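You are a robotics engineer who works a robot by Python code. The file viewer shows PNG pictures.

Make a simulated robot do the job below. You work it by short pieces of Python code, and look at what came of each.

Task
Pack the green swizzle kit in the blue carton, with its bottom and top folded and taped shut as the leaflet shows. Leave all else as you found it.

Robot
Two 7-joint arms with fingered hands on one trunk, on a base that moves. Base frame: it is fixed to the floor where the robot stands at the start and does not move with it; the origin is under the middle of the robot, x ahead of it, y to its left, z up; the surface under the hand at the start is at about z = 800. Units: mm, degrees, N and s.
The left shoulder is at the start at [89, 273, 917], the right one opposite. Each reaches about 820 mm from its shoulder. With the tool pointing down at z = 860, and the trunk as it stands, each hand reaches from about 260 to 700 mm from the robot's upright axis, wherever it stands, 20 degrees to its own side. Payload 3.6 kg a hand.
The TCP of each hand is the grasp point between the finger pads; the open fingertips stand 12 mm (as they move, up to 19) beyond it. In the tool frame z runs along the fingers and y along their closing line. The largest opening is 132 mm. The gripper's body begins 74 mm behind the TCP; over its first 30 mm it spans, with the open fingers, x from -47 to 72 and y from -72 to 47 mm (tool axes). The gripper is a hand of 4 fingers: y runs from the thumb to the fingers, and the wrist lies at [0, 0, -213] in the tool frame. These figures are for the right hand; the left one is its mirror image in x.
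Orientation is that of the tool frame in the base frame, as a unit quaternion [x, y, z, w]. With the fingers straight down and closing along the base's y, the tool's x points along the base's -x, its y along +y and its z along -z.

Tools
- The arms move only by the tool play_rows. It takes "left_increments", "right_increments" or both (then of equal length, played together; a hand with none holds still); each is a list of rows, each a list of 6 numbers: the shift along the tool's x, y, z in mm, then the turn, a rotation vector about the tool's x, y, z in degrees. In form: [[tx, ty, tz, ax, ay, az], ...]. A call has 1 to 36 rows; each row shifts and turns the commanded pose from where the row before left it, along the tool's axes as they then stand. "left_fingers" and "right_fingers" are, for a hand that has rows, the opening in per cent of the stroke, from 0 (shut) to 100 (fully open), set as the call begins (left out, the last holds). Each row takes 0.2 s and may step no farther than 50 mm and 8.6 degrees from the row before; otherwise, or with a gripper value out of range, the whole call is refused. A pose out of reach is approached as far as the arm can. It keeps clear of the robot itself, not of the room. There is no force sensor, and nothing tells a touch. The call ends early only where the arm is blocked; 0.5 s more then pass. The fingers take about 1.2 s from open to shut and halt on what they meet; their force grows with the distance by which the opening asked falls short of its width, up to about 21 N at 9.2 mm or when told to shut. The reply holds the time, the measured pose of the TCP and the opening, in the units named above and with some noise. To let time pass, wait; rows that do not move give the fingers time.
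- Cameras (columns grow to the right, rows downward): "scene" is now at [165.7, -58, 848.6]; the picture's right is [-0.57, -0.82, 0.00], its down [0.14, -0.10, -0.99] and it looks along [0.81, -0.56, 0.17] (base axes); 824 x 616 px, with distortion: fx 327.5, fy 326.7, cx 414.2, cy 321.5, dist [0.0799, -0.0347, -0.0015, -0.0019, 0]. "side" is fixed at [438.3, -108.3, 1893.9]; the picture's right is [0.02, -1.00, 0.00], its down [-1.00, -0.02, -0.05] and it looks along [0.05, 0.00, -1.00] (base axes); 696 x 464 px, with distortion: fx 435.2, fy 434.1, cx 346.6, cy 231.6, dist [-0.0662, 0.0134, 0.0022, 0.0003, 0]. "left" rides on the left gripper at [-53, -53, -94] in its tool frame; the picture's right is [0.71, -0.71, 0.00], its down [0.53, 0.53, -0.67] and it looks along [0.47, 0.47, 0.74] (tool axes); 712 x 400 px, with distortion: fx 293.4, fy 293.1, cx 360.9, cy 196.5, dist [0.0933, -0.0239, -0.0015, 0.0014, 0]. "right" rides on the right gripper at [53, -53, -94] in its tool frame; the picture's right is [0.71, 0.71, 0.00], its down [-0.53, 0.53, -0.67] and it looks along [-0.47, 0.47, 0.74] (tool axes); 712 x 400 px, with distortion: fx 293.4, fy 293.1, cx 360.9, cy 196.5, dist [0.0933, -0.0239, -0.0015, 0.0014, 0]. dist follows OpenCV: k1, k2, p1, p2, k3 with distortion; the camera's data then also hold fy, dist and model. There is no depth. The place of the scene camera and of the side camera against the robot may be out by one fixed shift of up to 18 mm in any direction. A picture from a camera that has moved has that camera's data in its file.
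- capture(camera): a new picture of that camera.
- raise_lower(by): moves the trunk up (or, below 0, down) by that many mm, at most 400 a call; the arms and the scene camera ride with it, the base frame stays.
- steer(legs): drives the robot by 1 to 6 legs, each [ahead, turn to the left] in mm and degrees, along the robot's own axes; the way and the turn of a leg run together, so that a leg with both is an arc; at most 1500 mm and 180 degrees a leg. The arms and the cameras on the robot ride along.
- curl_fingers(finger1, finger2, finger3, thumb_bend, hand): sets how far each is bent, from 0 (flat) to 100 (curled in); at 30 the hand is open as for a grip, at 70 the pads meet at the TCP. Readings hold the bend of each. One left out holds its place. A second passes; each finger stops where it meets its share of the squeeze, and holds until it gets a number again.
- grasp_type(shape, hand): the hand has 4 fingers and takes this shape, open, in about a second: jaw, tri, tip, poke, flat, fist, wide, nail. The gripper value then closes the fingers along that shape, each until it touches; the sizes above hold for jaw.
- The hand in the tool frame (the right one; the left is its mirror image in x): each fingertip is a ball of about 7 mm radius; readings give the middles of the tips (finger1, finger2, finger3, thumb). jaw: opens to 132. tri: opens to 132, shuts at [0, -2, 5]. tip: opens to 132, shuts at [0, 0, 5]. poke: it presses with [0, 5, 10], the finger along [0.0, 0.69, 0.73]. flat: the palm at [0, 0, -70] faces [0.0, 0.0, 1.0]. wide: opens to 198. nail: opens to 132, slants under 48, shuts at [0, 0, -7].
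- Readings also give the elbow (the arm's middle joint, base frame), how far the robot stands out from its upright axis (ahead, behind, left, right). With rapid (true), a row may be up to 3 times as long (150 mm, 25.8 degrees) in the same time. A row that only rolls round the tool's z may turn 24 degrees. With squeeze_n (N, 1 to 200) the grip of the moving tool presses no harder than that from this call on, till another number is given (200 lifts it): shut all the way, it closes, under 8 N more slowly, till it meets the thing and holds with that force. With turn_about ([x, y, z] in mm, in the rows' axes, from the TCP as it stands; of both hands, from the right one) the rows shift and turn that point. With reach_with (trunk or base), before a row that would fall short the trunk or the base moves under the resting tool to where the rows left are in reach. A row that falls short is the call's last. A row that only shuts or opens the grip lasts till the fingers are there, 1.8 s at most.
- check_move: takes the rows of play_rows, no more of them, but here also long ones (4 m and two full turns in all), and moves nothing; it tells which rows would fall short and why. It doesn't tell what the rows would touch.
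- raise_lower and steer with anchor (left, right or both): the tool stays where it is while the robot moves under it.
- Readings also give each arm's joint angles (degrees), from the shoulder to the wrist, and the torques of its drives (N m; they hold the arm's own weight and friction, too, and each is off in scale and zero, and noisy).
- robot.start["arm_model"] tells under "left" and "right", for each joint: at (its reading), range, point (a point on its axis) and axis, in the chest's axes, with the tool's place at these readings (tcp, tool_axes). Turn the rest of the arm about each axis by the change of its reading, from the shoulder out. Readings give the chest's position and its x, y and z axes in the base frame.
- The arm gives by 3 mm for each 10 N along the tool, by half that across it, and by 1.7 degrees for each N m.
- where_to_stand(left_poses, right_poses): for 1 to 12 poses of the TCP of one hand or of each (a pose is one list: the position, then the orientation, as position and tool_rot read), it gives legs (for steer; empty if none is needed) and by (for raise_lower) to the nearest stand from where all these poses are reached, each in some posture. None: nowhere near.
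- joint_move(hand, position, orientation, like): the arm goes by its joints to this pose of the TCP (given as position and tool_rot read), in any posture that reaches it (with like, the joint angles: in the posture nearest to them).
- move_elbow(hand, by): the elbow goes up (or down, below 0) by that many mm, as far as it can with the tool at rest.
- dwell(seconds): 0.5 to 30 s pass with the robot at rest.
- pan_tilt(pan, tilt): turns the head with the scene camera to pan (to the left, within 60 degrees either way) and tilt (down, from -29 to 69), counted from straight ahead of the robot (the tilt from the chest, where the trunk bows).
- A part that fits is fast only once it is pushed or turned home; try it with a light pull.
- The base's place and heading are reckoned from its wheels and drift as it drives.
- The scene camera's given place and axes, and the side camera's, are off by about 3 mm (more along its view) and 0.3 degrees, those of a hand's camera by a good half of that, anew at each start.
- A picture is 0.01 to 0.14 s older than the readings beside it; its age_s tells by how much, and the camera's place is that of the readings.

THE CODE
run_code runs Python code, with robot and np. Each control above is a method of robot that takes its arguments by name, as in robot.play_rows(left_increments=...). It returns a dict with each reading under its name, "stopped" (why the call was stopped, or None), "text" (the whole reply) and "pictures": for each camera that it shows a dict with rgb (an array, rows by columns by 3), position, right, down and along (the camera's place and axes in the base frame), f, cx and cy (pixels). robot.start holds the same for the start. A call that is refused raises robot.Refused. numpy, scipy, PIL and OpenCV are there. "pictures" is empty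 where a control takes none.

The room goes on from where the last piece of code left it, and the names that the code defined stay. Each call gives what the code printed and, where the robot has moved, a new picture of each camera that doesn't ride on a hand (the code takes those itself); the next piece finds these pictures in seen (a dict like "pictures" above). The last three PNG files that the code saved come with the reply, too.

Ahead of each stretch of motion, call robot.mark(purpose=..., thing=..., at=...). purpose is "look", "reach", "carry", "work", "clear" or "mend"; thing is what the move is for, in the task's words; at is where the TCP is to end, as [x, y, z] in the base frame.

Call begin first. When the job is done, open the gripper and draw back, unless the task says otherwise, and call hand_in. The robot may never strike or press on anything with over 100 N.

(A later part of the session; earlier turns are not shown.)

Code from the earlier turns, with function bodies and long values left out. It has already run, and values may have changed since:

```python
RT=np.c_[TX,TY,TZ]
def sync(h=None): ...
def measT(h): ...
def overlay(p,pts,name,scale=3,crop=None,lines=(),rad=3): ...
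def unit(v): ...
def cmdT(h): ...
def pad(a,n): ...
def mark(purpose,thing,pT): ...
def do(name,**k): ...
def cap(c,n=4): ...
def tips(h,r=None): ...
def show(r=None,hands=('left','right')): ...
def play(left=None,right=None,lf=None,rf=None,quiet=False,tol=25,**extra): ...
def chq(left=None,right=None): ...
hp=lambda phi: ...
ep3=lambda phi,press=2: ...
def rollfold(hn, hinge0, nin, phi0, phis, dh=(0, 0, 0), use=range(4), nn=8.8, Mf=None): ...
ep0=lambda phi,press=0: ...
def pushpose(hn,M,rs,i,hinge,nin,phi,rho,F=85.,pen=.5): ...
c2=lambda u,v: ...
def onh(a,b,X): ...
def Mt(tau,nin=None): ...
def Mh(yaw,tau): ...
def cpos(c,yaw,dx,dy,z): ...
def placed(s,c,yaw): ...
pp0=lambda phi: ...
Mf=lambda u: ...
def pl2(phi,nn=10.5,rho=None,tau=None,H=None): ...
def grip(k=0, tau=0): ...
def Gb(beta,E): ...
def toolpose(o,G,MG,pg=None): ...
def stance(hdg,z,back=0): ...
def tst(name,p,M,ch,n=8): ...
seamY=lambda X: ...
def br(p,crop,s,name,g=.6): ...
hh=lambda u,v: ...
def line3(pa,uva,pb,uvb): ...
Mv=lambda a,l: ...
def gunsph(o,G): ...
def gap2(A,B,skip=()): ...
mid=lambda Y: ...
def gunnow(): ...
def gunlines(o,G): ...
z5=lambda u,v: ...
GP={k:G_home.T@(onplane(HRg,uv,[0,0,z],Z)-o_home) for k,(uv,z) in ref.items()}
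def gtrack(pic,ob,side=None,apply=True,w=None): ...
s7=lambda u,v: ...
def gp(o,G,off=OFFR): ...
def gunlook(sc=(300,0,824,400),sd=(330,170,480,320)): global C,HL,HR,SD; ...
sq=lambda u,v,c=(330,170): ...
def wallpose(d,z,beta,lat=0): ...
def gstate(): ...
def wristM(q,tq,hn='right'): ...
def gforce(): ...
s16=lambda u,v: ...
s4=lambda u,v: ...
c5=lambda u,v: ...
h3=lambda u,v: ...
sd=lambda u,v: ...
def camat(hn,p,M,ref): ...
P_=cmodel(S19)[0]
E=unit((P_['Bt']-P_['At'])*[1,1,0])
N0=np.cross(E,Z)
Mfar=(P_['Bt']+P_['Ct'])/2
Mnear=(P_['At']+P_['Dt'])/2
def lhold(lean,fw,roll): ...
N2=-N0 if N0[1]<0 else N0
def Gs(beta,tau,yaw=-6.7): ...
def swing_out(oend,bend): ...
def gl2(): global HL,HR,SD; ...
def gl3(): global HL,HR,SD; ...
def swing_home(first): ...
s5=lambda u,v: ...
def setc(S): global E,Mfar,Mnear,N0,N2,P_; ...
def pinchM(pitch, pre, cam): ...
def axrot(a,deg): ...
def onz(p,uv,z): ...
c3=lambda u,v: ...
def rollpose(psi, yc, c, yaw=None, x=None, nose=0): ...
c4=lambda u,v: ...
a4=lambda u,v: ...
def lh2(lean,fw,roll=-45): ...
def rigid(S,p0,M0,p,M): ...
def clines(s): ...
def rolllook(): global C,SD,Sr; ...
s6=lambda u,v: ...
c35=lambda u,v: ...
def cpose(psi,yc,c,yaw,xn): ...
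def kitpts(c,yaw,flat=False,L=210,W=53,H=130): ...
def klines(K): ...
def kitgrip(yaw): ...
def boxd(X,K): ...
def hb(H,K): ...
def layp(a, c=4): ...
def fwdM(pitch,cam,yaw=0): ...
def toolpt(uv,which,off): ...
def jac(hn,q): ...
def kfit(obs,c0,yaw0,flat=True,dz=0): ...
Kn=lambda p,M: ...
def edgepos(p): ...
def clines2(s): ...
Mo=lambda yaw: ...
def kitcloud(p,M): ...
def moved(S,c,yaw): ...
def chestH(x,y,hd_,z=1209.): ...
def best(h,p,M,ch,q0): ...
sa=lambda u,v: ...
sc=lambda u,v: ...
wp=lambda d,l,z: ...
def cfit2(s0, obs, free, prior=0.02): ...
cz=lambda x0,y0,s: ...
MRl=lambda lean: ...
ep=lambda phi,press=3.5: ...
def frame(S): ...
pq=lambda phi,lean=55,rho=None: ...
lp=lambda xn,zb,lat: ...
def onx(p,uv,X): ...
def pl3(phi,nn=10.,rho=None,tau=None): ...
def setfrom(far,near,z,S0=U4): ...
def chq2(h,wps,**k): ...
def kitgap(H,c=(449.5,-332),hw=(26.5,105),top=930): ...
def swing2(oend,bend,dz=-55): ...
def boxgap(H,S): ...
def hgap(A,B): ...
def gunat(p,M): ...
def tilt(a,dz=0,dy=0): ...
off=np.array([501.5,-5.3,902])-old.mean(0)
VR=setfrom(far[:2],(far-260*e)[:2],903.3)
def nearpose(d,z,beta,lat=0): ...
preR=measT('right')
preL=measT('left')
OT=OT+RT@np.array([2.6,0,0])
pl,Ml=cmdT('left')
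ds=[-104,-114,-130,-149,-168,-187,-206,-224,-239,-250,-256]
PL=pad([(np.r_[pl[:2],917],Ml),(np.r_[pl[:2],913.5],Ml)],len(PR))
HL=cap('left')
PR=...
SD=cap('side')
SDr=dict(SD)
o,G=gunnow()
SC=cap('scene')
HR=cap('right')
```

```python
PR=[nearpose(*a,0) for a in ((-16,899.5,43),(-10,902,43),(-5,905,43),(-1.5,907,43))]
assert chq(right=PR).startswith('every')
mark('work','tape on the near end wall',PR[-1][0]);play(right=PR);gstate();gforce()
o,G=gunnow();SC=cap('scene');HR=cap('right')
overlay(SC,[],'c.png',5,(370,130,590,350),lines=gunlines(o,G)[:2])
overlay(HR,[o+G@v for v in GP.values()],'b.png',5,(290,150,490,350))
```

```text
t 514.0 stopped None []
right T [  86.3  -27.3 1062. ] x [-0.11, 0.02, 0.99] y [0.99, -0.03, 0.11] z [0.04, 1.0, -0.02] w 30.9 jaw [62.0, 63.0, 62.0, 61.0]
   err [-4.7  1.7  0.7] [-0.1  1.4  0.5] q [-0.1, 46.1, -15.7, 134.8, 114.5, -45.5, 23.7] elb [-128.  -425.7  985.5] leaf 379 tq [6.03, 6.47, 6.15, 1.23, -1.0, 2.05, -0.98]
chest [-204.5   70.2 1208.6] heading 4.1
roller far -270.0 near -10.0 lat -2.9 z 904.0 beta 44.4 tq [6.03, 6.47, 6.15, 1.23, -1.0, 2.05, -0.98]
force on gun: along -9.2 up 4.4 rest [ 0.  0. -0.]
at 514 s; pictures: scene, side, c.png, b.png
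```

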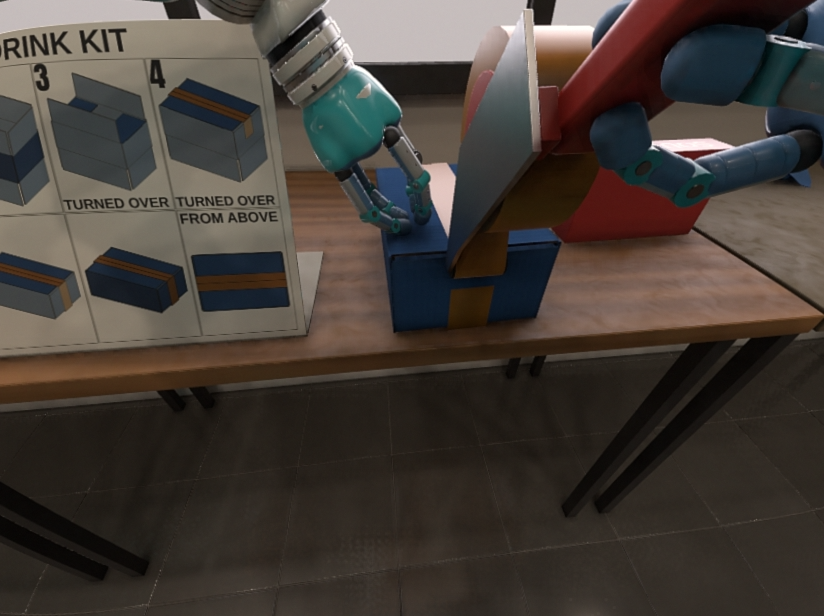

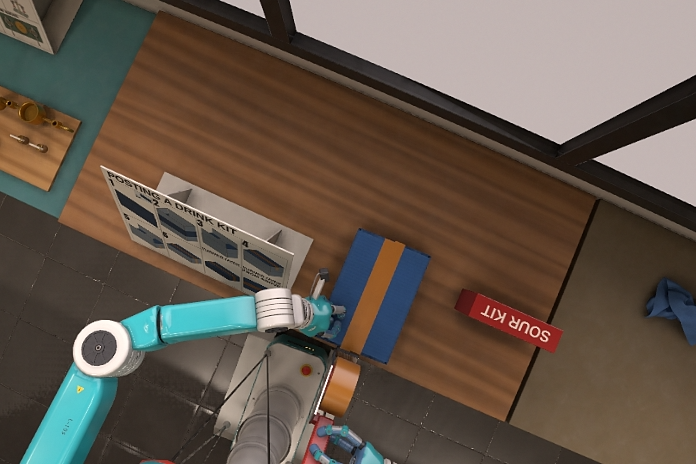

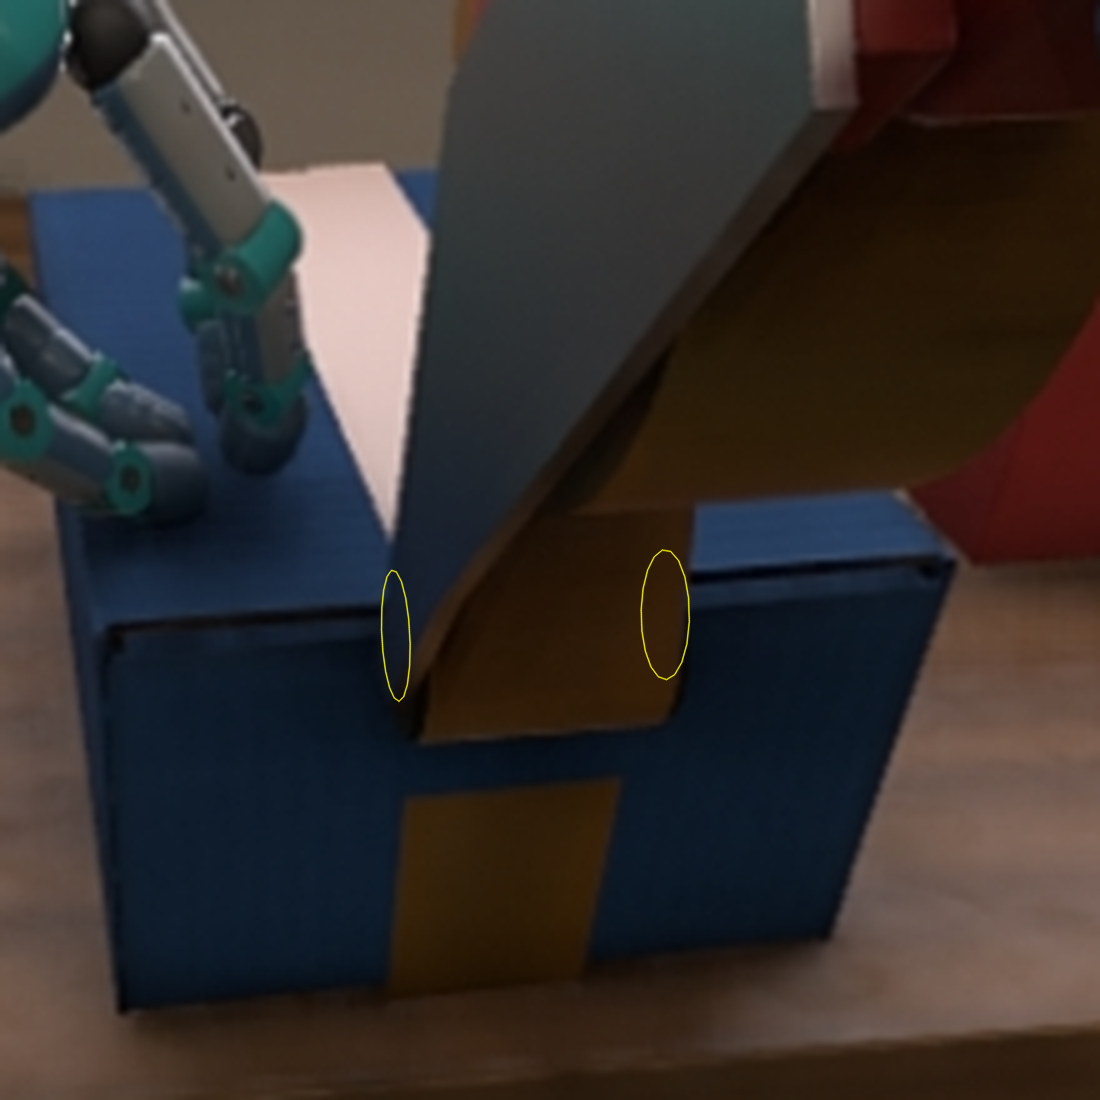

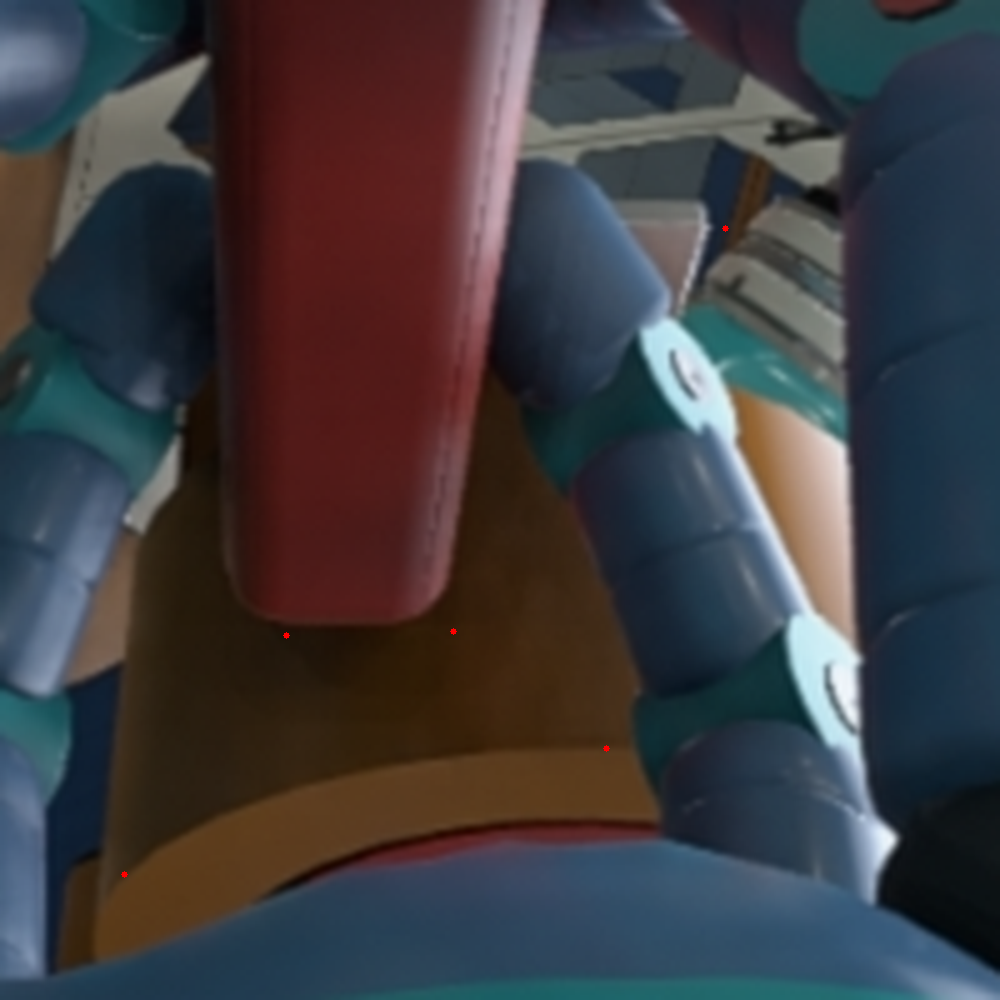

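```python
PR=[nearpose(-2.5,z,43,0) for z in (902,894,885,876,867,859,854,852)]
assert chq(right=PR).startswith('every')
mark('work','tape on the near end wall',PR[-1][0]);play(right=PR);gstate();gforce()
o,G=gunnow();SC=cap('scene');HR=cap('right');SD=cap('side')
overlay(SC,[],'c.png',5,(370,150,590,370),lines=gunlines(o,G)[:2])
overlay(HR,[o+G@v for v in GP.values()],'b.png',5,(290,150,490,350));br(SD,(300,300,410,410),10,'a.png')
```

```text
t 516.1 stopped None []
right T [  82.7  -27.3 1017.9] x [-0.21, 0.0, 0.98] y [0.98, -0.04, 0.21] z [0.04, 1.0, 0.01] w 33.2 jaw [63.0, 60.0, 64.0, 60.0]
   err [-7.3  1.7 11.6] [ 1.2 -4.6  0.6] q [-5.0, 40.3, -17.3, 128.7, 115.3, -50.1, 6.8] elb [-152.7 -404.4  965.9] leaf 366 tq [-1.27, 7.6, 2.98, -7.96, -2.69, 2.4, 1.66]
chest [-206.5   68.2 1209.1] heading 4.1
roller far -257.8 near 2.2 lat -6.3 z 876.3 beta 38.3 tq [-1.27, 7.6, 2.98, -7.96, -2.69, 2.4, 1.66]
force on gun: along -17.0 up 25.0 rest [-0.1 -0.2  0.1]
at 516 s; pictures: scene, side, c.png, b.png, a.png
```

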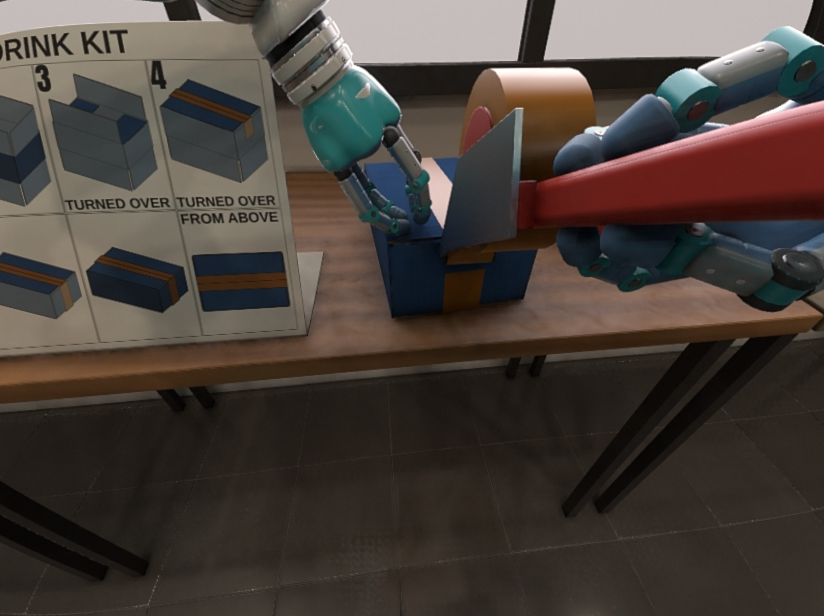

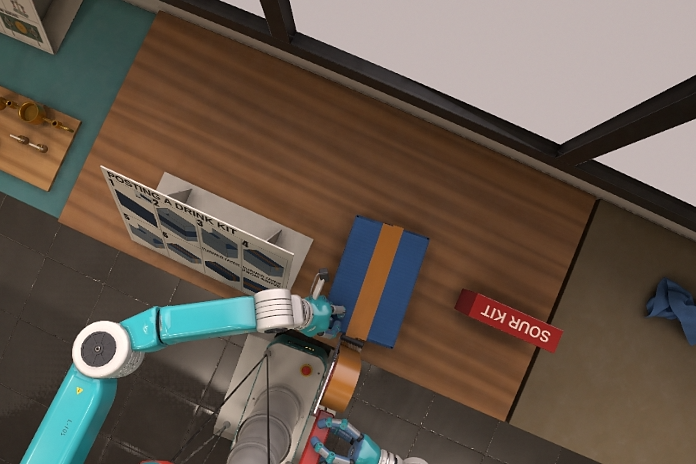

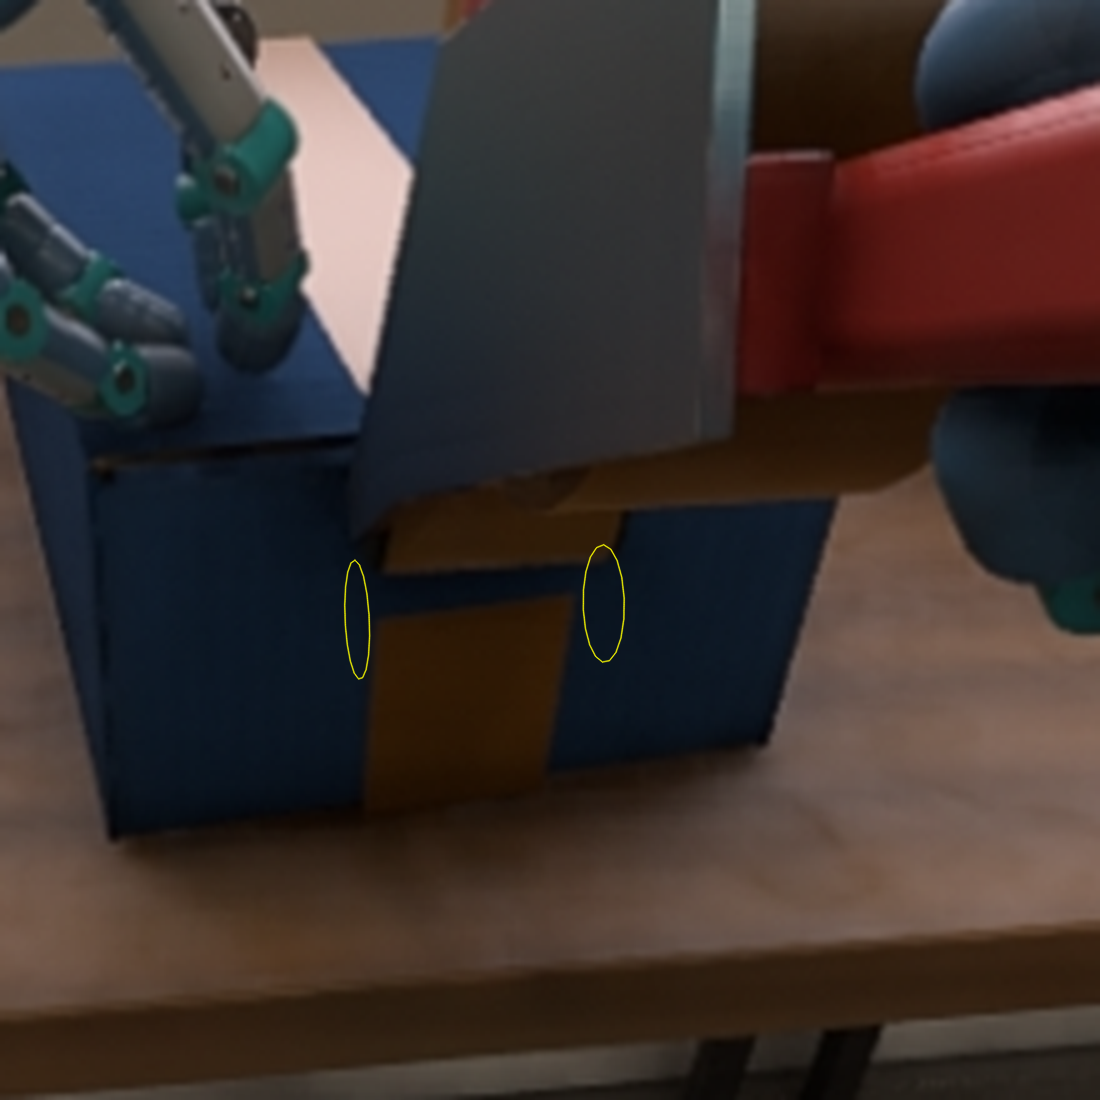

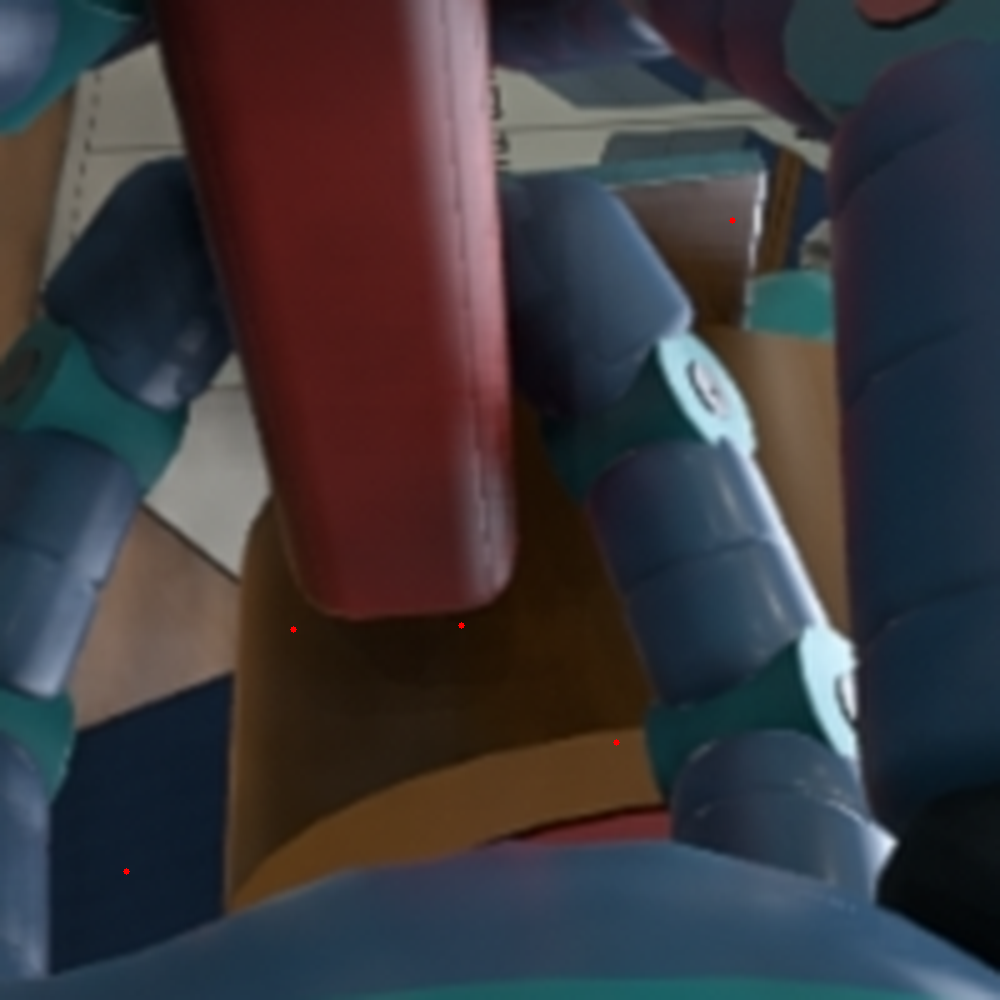

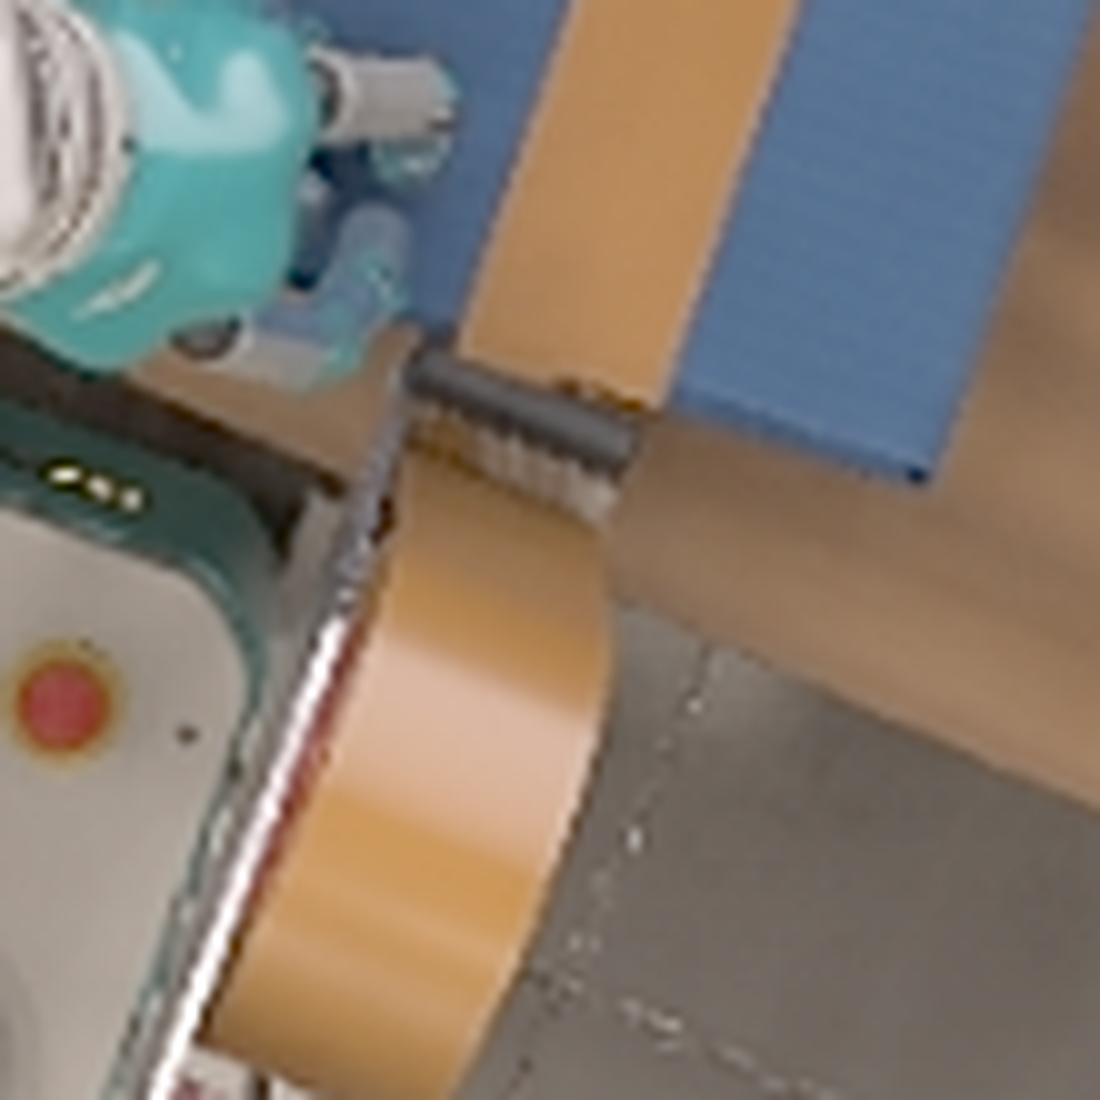

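```python
br(SD,(320,205,440,360),7,'a.png');SDr=dict(SD);SDr['position']=np.array(SD['position'])+off
show(hands=['left']);HL=cap('left');br(HL,(0,0,712,400),2,'b.png')
c5=cz(370,150,5);s10=cz(300,300,10)
o,G=gtrack(HR,dict(plate=z5(763,176),hl=z5(332,618),hr=z5(488,608),apex=z5(660,728)),side=[(SC,[0,0,27],c5(372,515)),(SC,[0,0,-27],c5(612,500))],apply=False)
print('true roller near',((o-Mnear)@E).round(1),'lat',((o-Mnear)@N0).round(1),o[2].round(1),'beta',np.degrees(np.arctan2(G[2,0],-G[:,0]@E)).round(1),G[:,2].round(2))
overlay(SDr,[],'c.png',10,(300,300,410,410),lines=gunlines(o,G)[:4])
```

```text
t 516.1 stopped None []
left T [294.2  35.2 922.2] x [-0.7, -0.62, 0.35] y [-0.71, 0.59, -0.38] z [0.03, -0.51, -0.86] w 12.6 jaw [65.0, 66.0, 66.0, 66.0]
   err [ 2.6 -2.2  8.7] [-0.4 -1.   0.3] q [74.3, 18.8, -72.2, 68.1, -87.3, 57.4, 9.1] elb [ 117.4  372.3 1139.9] leaf 98 tq [7.95, -0.19, -0.48, 1.39, 0.43, 1.19, 0.06]
chest [-206.5   68.2 1209.1] heading 4.1
in hand rot [ 1.   2.5 -6.7] shift [1.2 1.4 0.9] res [ 0.1  0.5 -1.6  0.7  1.3  0.2  0.1 -1.1 -1.1 -0.3  0.9  0.2]
true roller near 13.5 lat -2.9 894.6 beta 32.1 [-0.  1.  0.]
at 516 s; pictures: a.png, b.png, c.png
```

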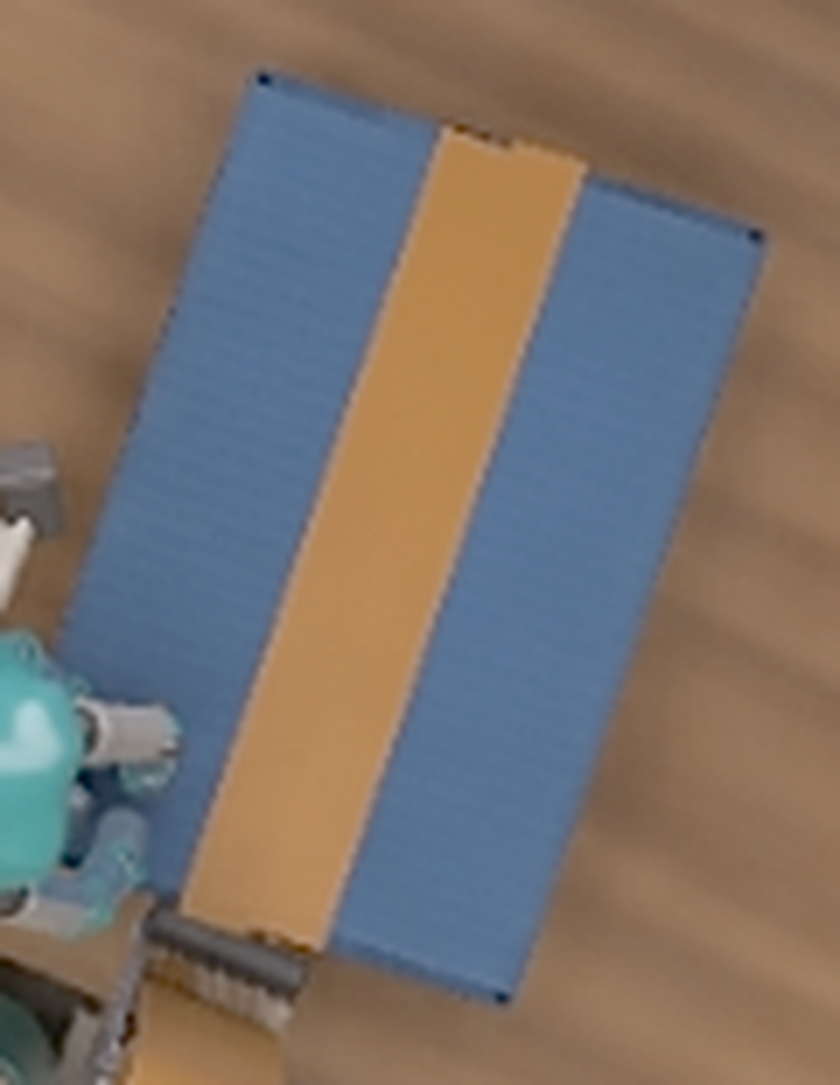

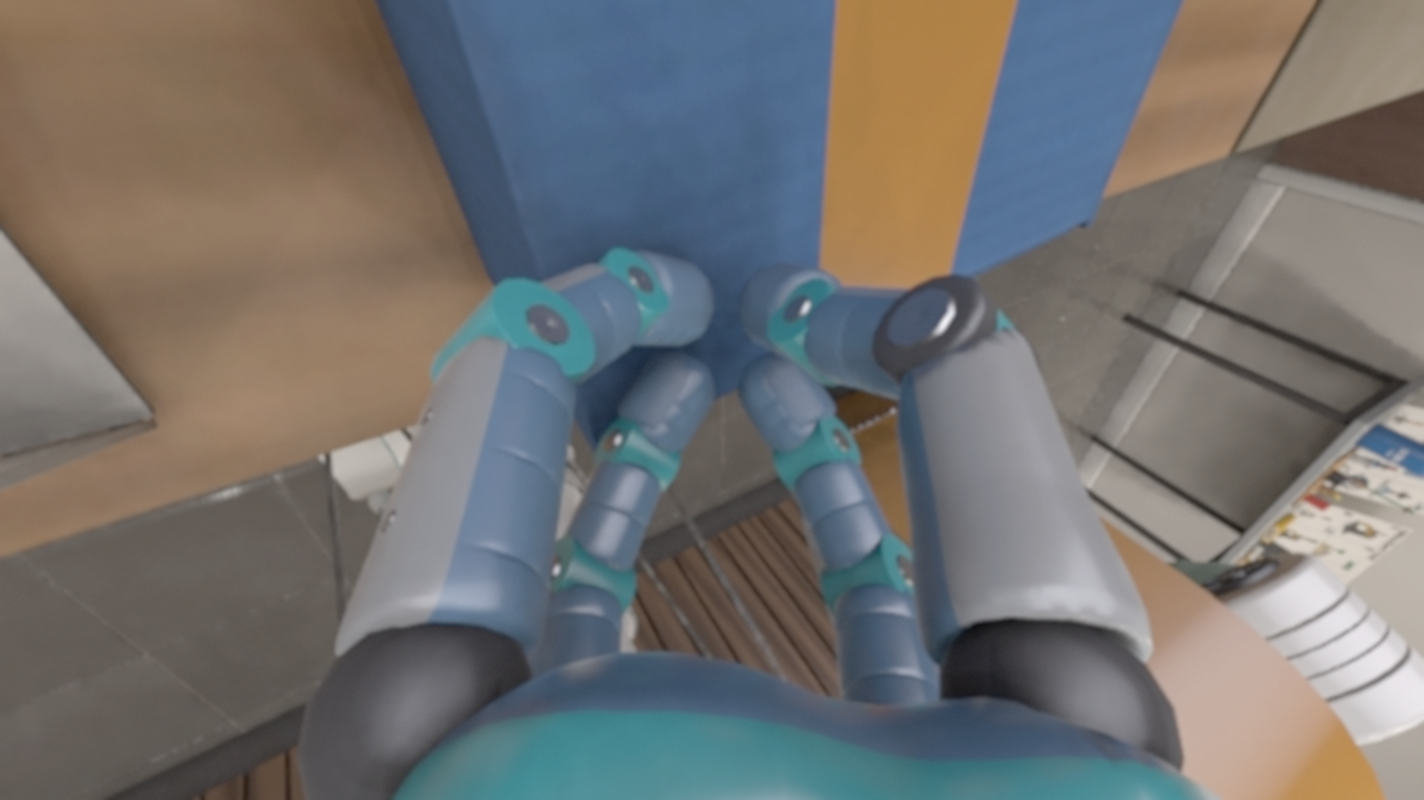

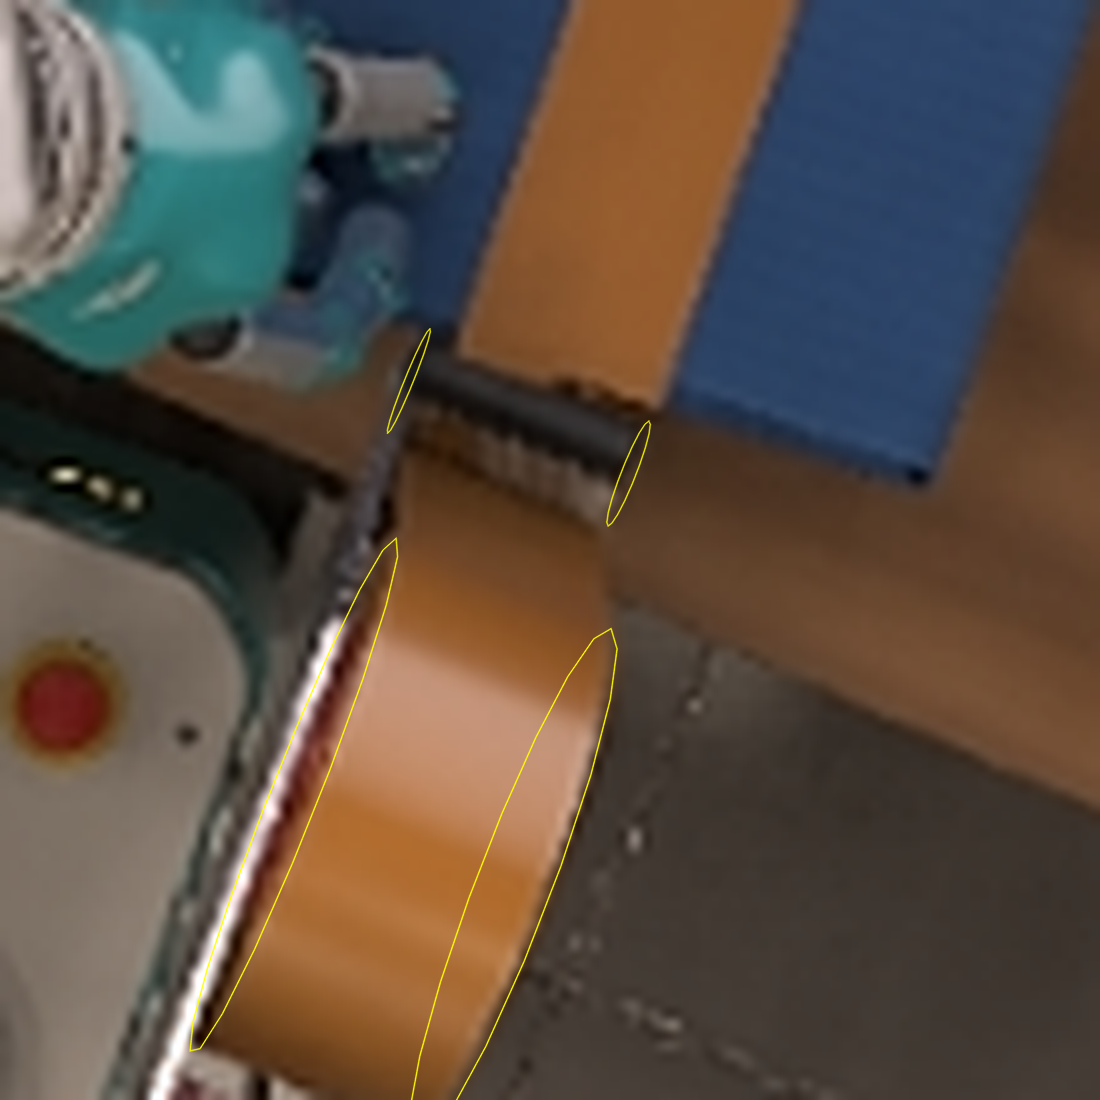

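```python
k7=cz(320,205,7)
cs=np.array([onz(SDr,k7(*uv),902) for uv in ((263,79),(755,236),(503,997))]);print(cs.round(1))
e=unit(cs[1]-cs[2]);far=cs[:2].mean(0);print('yaw',np.degrees(np.arctan2(e[1],e[0])),'end wall dir',np.degrees(np.arctan2(*(cs[1]-cs[0])[[0,1]]*[1,-1])))
VRold=VR;VR=setfrom(far[:2],(far-260*e)[:2],903.3)
oT,GT=o.copy(),G.copy();setc(VR)
print('true roller near',((oT-Mnear)@E).round(1),'lat',((oT-Mnear)@N0).round(1),'left tips',[(round((t-Mnear)@E),round((t-Mnear)@N2)) for t in tips('left')])
pc,Mc=cmdT('right');pm,Mm=measT('right')
PR=[(pc+[-3,0,10],Mc),(pc+[-8,0,19],Mc),(pc+[-14,0,24],Mc)]
assert chq(right=PR).startswith('every')
mark('mend','tape on the near end wall',PR[-1][0]);play(right=PR);gstate();gforce()
o,G=gunnow();SC=cap('scene');HR=cap('right');SD=cap('side');SDr=dict(SD);SDr['position']=np.array(SD['position'])+off
overlay(SC,[],'c.png',5,(370,150,590,370),lines=gunlines(o,G)[:2])
overlay(HR,[o+G@v for v in GP.values()],'b.png',5,(290,150,490,350));overlay(SDr,[],'a.png',10,(300,300,410,410),lines=gunlines(o,G)[:2]+[[P_[k] for k in('At','Bt','Ct','Dt','At')]])
```

```text
[[ 523.4   81.6  902. ]
 [ 541.3  -85.   902. ]
 [ 283.8 -108.4  902. ]]
yaw 5.183449003155499 end wall dir 6.144920375739787
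yaw 5.2 far [532.3  -1.7 903.3] near [273.4 -25.2 903.3]
true roller near -17.0 lat -4.3 left tips [(37, 62), (18, 65), (16, 48), (34, 47)]
t 517.4 stopped None []
right T [  76.3  -27.4 1029.7] x [-0.12, 0.03, 0.99] y [0.99, -0.04, 0.12] z [0.05, 1.0, -0.02] w 33.2 jaw [63.0, 61.0, 63.0, 60.0]
   err [ 0.3  1.6 -0.6] [-0.1  0.6 -0.1] q [-5.0, 44.4, -17.7, 133.1, 114.2, -46.1, 15.6] elb [-148.3 -421.9  980.5] leaf 375 tq [4.91, 4.39, 4.04, 5.35, 0.73, 0.71, -0.35]
chest [-204.1   69.5 1208.7] heading 4.1
roller far -308.4 near -48.4 lat -5.2 z 873.7 beta 43.7 tq [4.91, 4.39, 4.04, 5.35, 0.73, 0.71, -0.35]
force on gun: along -0.8 up -0.0 rest [ 0.1  0.1 -0.1]
at 517 s; pictures: scene, side, c.png, b.png, a.png
```

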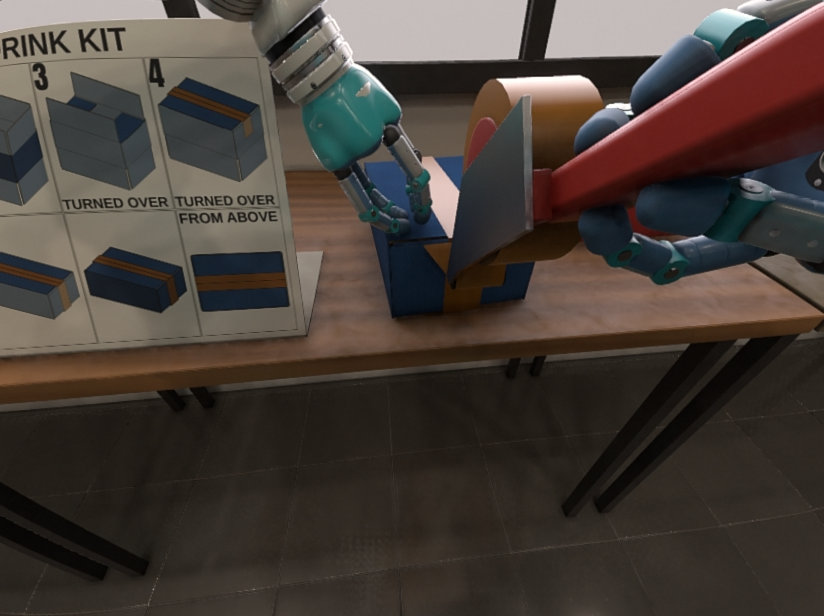

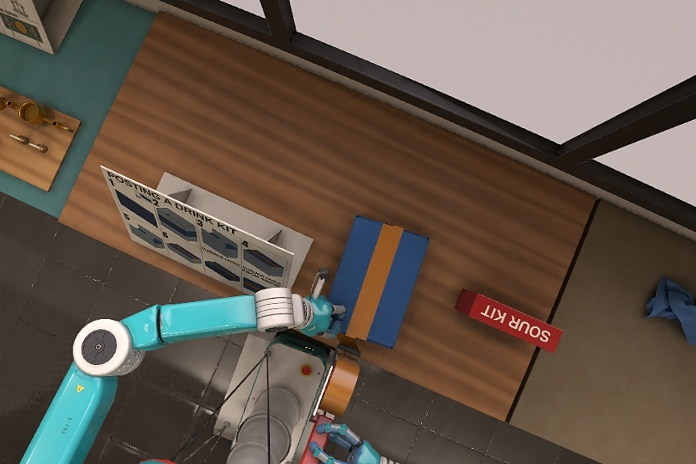

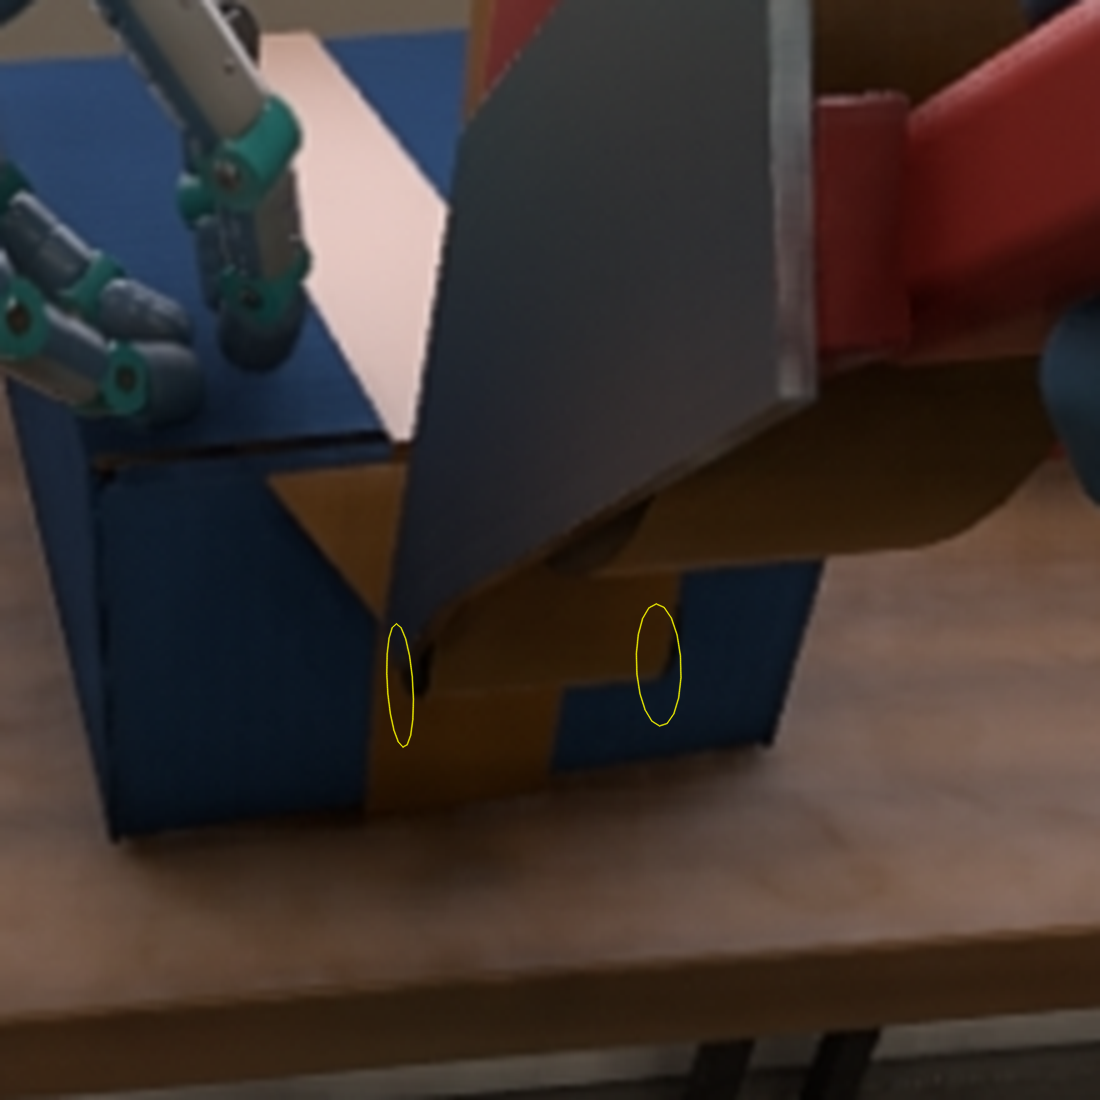

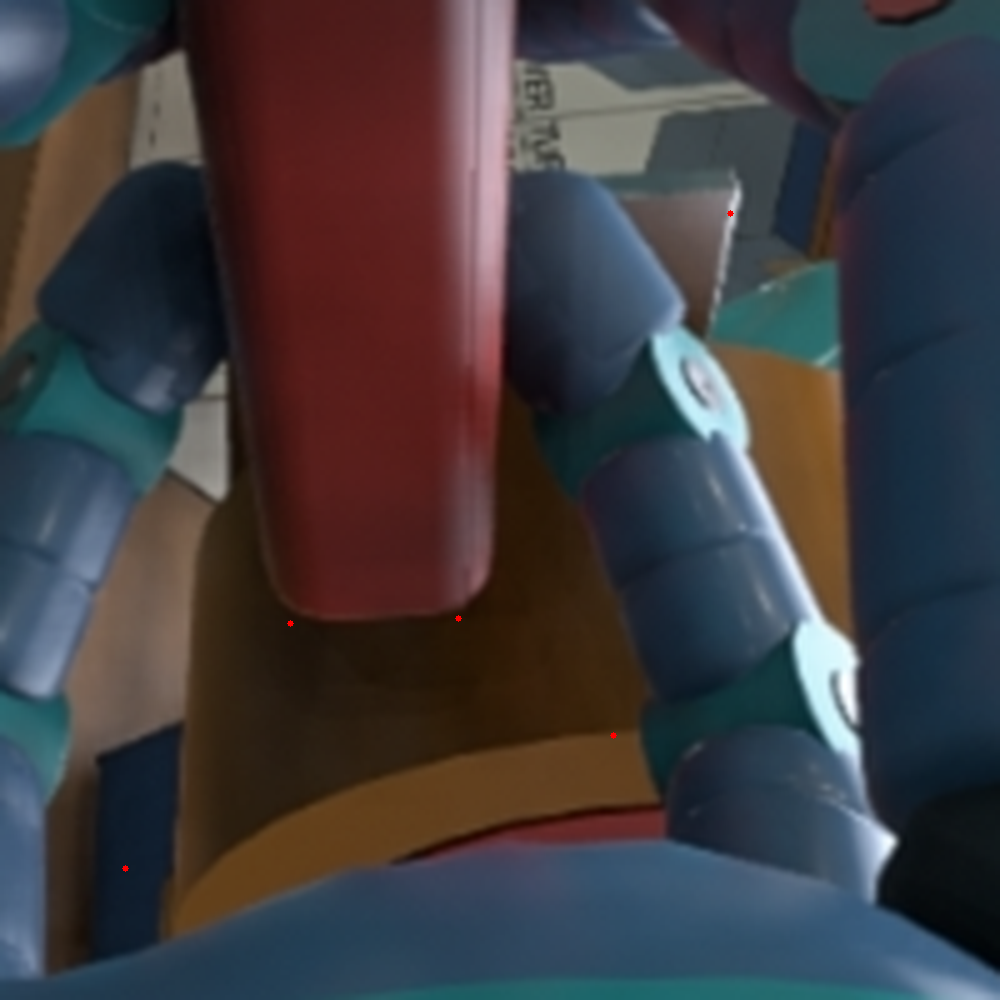

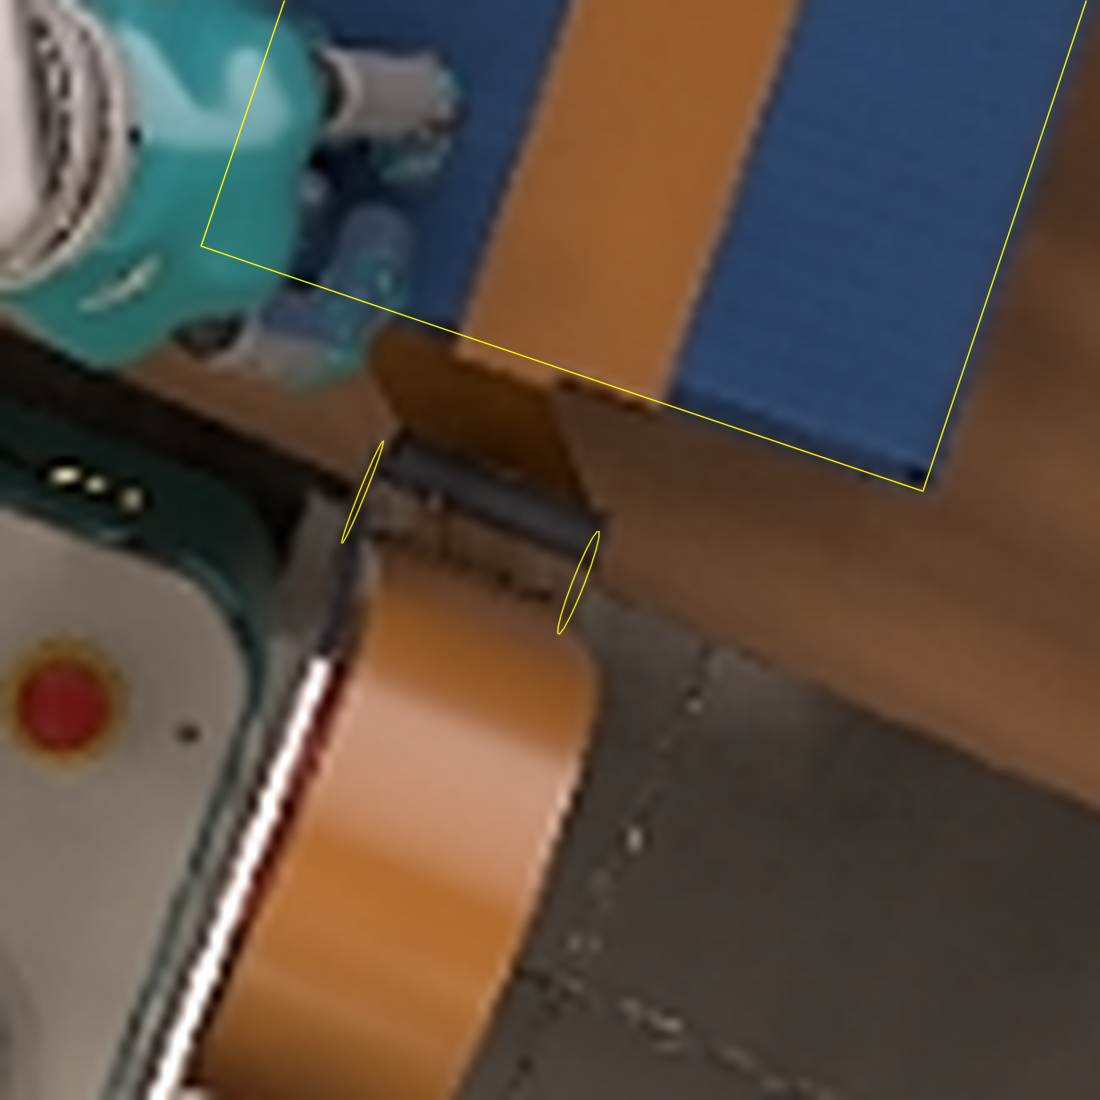

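```python
HR=cap('right',6);SC=cap('scene',6);SD=cap('side',6);HL=cap('left',4)
show()
gstate();gforce()
o,G=gunnow()
print(GP)
br(HR,(290,150,490,330),5,'/tmp/a.png')
br(SC,(370,150,570,330),5,'/tmp/b.png')
overlay(SD,[], '/tmp/c.png',scale=3,crop=(200,100,520,440),lines=clines2(VR)+gunlines(o,G))
```

```text
t 517.4 stopped None []
left T [294.4  35.1 921.8] x [-0.7, -0.62, 0.35] y [-0.72, 0.59, -0.37] z [0.02, -0.51, -0.86] w 12.9 jaw [66.0, 66.0, 66.0, 66.0]
   err [ 2.7 -2.3  8.3] [-0.3 -0.3  0.2] q [74.3, 18.8, -72.1, 68.4, -87.0, 57.7, 9.3] elb [ 118.7  374.8 1142.7] leaf 97 tq [8.51, 1.45, -0.37, -0.3, -0.5, 0.51, 0.03]
right T [  76.3  -27.4 1029.7] x [-0.12, 0.03, 0.99] y [0.99, -0.04, 0.12] z [0.05, 1.0, -0.02] w 33.2 jaw [63.0, 61.0, 63.0, 60.0]
   err [ 0.3  1.6 -0.6] [-0.1  0.6 -0.1] q [-5.0, 44.4, -17.7, 133.1, 114.2, -46.1, 15.6] elb [-148.3 -421.9  980.5] leaf 375 tq [4.91, 4.39, 4.04, 5.35, 0.73, 0.71, -0.35]
chest [-204.1   69.5 1208.7] heading 4.1
roller far -308.4 near -48.4 lat -5.2 z 873.7 beta 43.7 tq [4.91, 4.39, 4.04, 5.35, 0.73, 0.71, -0.35]
force on gun: along -0.8 up -0.0 rest [ 0.1  0.1 -0.1]
{'plate': array([184.6,  56.1,  27. ]), 'hl': array([168.5,   8.4, -16. ]), 'hr': array([170.2,  24.4, -16. ]), 'roller': array([  5.3, -12.3,  25. ]), 'apex': array([163.6,  39.7, -24. ])}
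at 517 s; pictures: a.png, b.png, c.png
```

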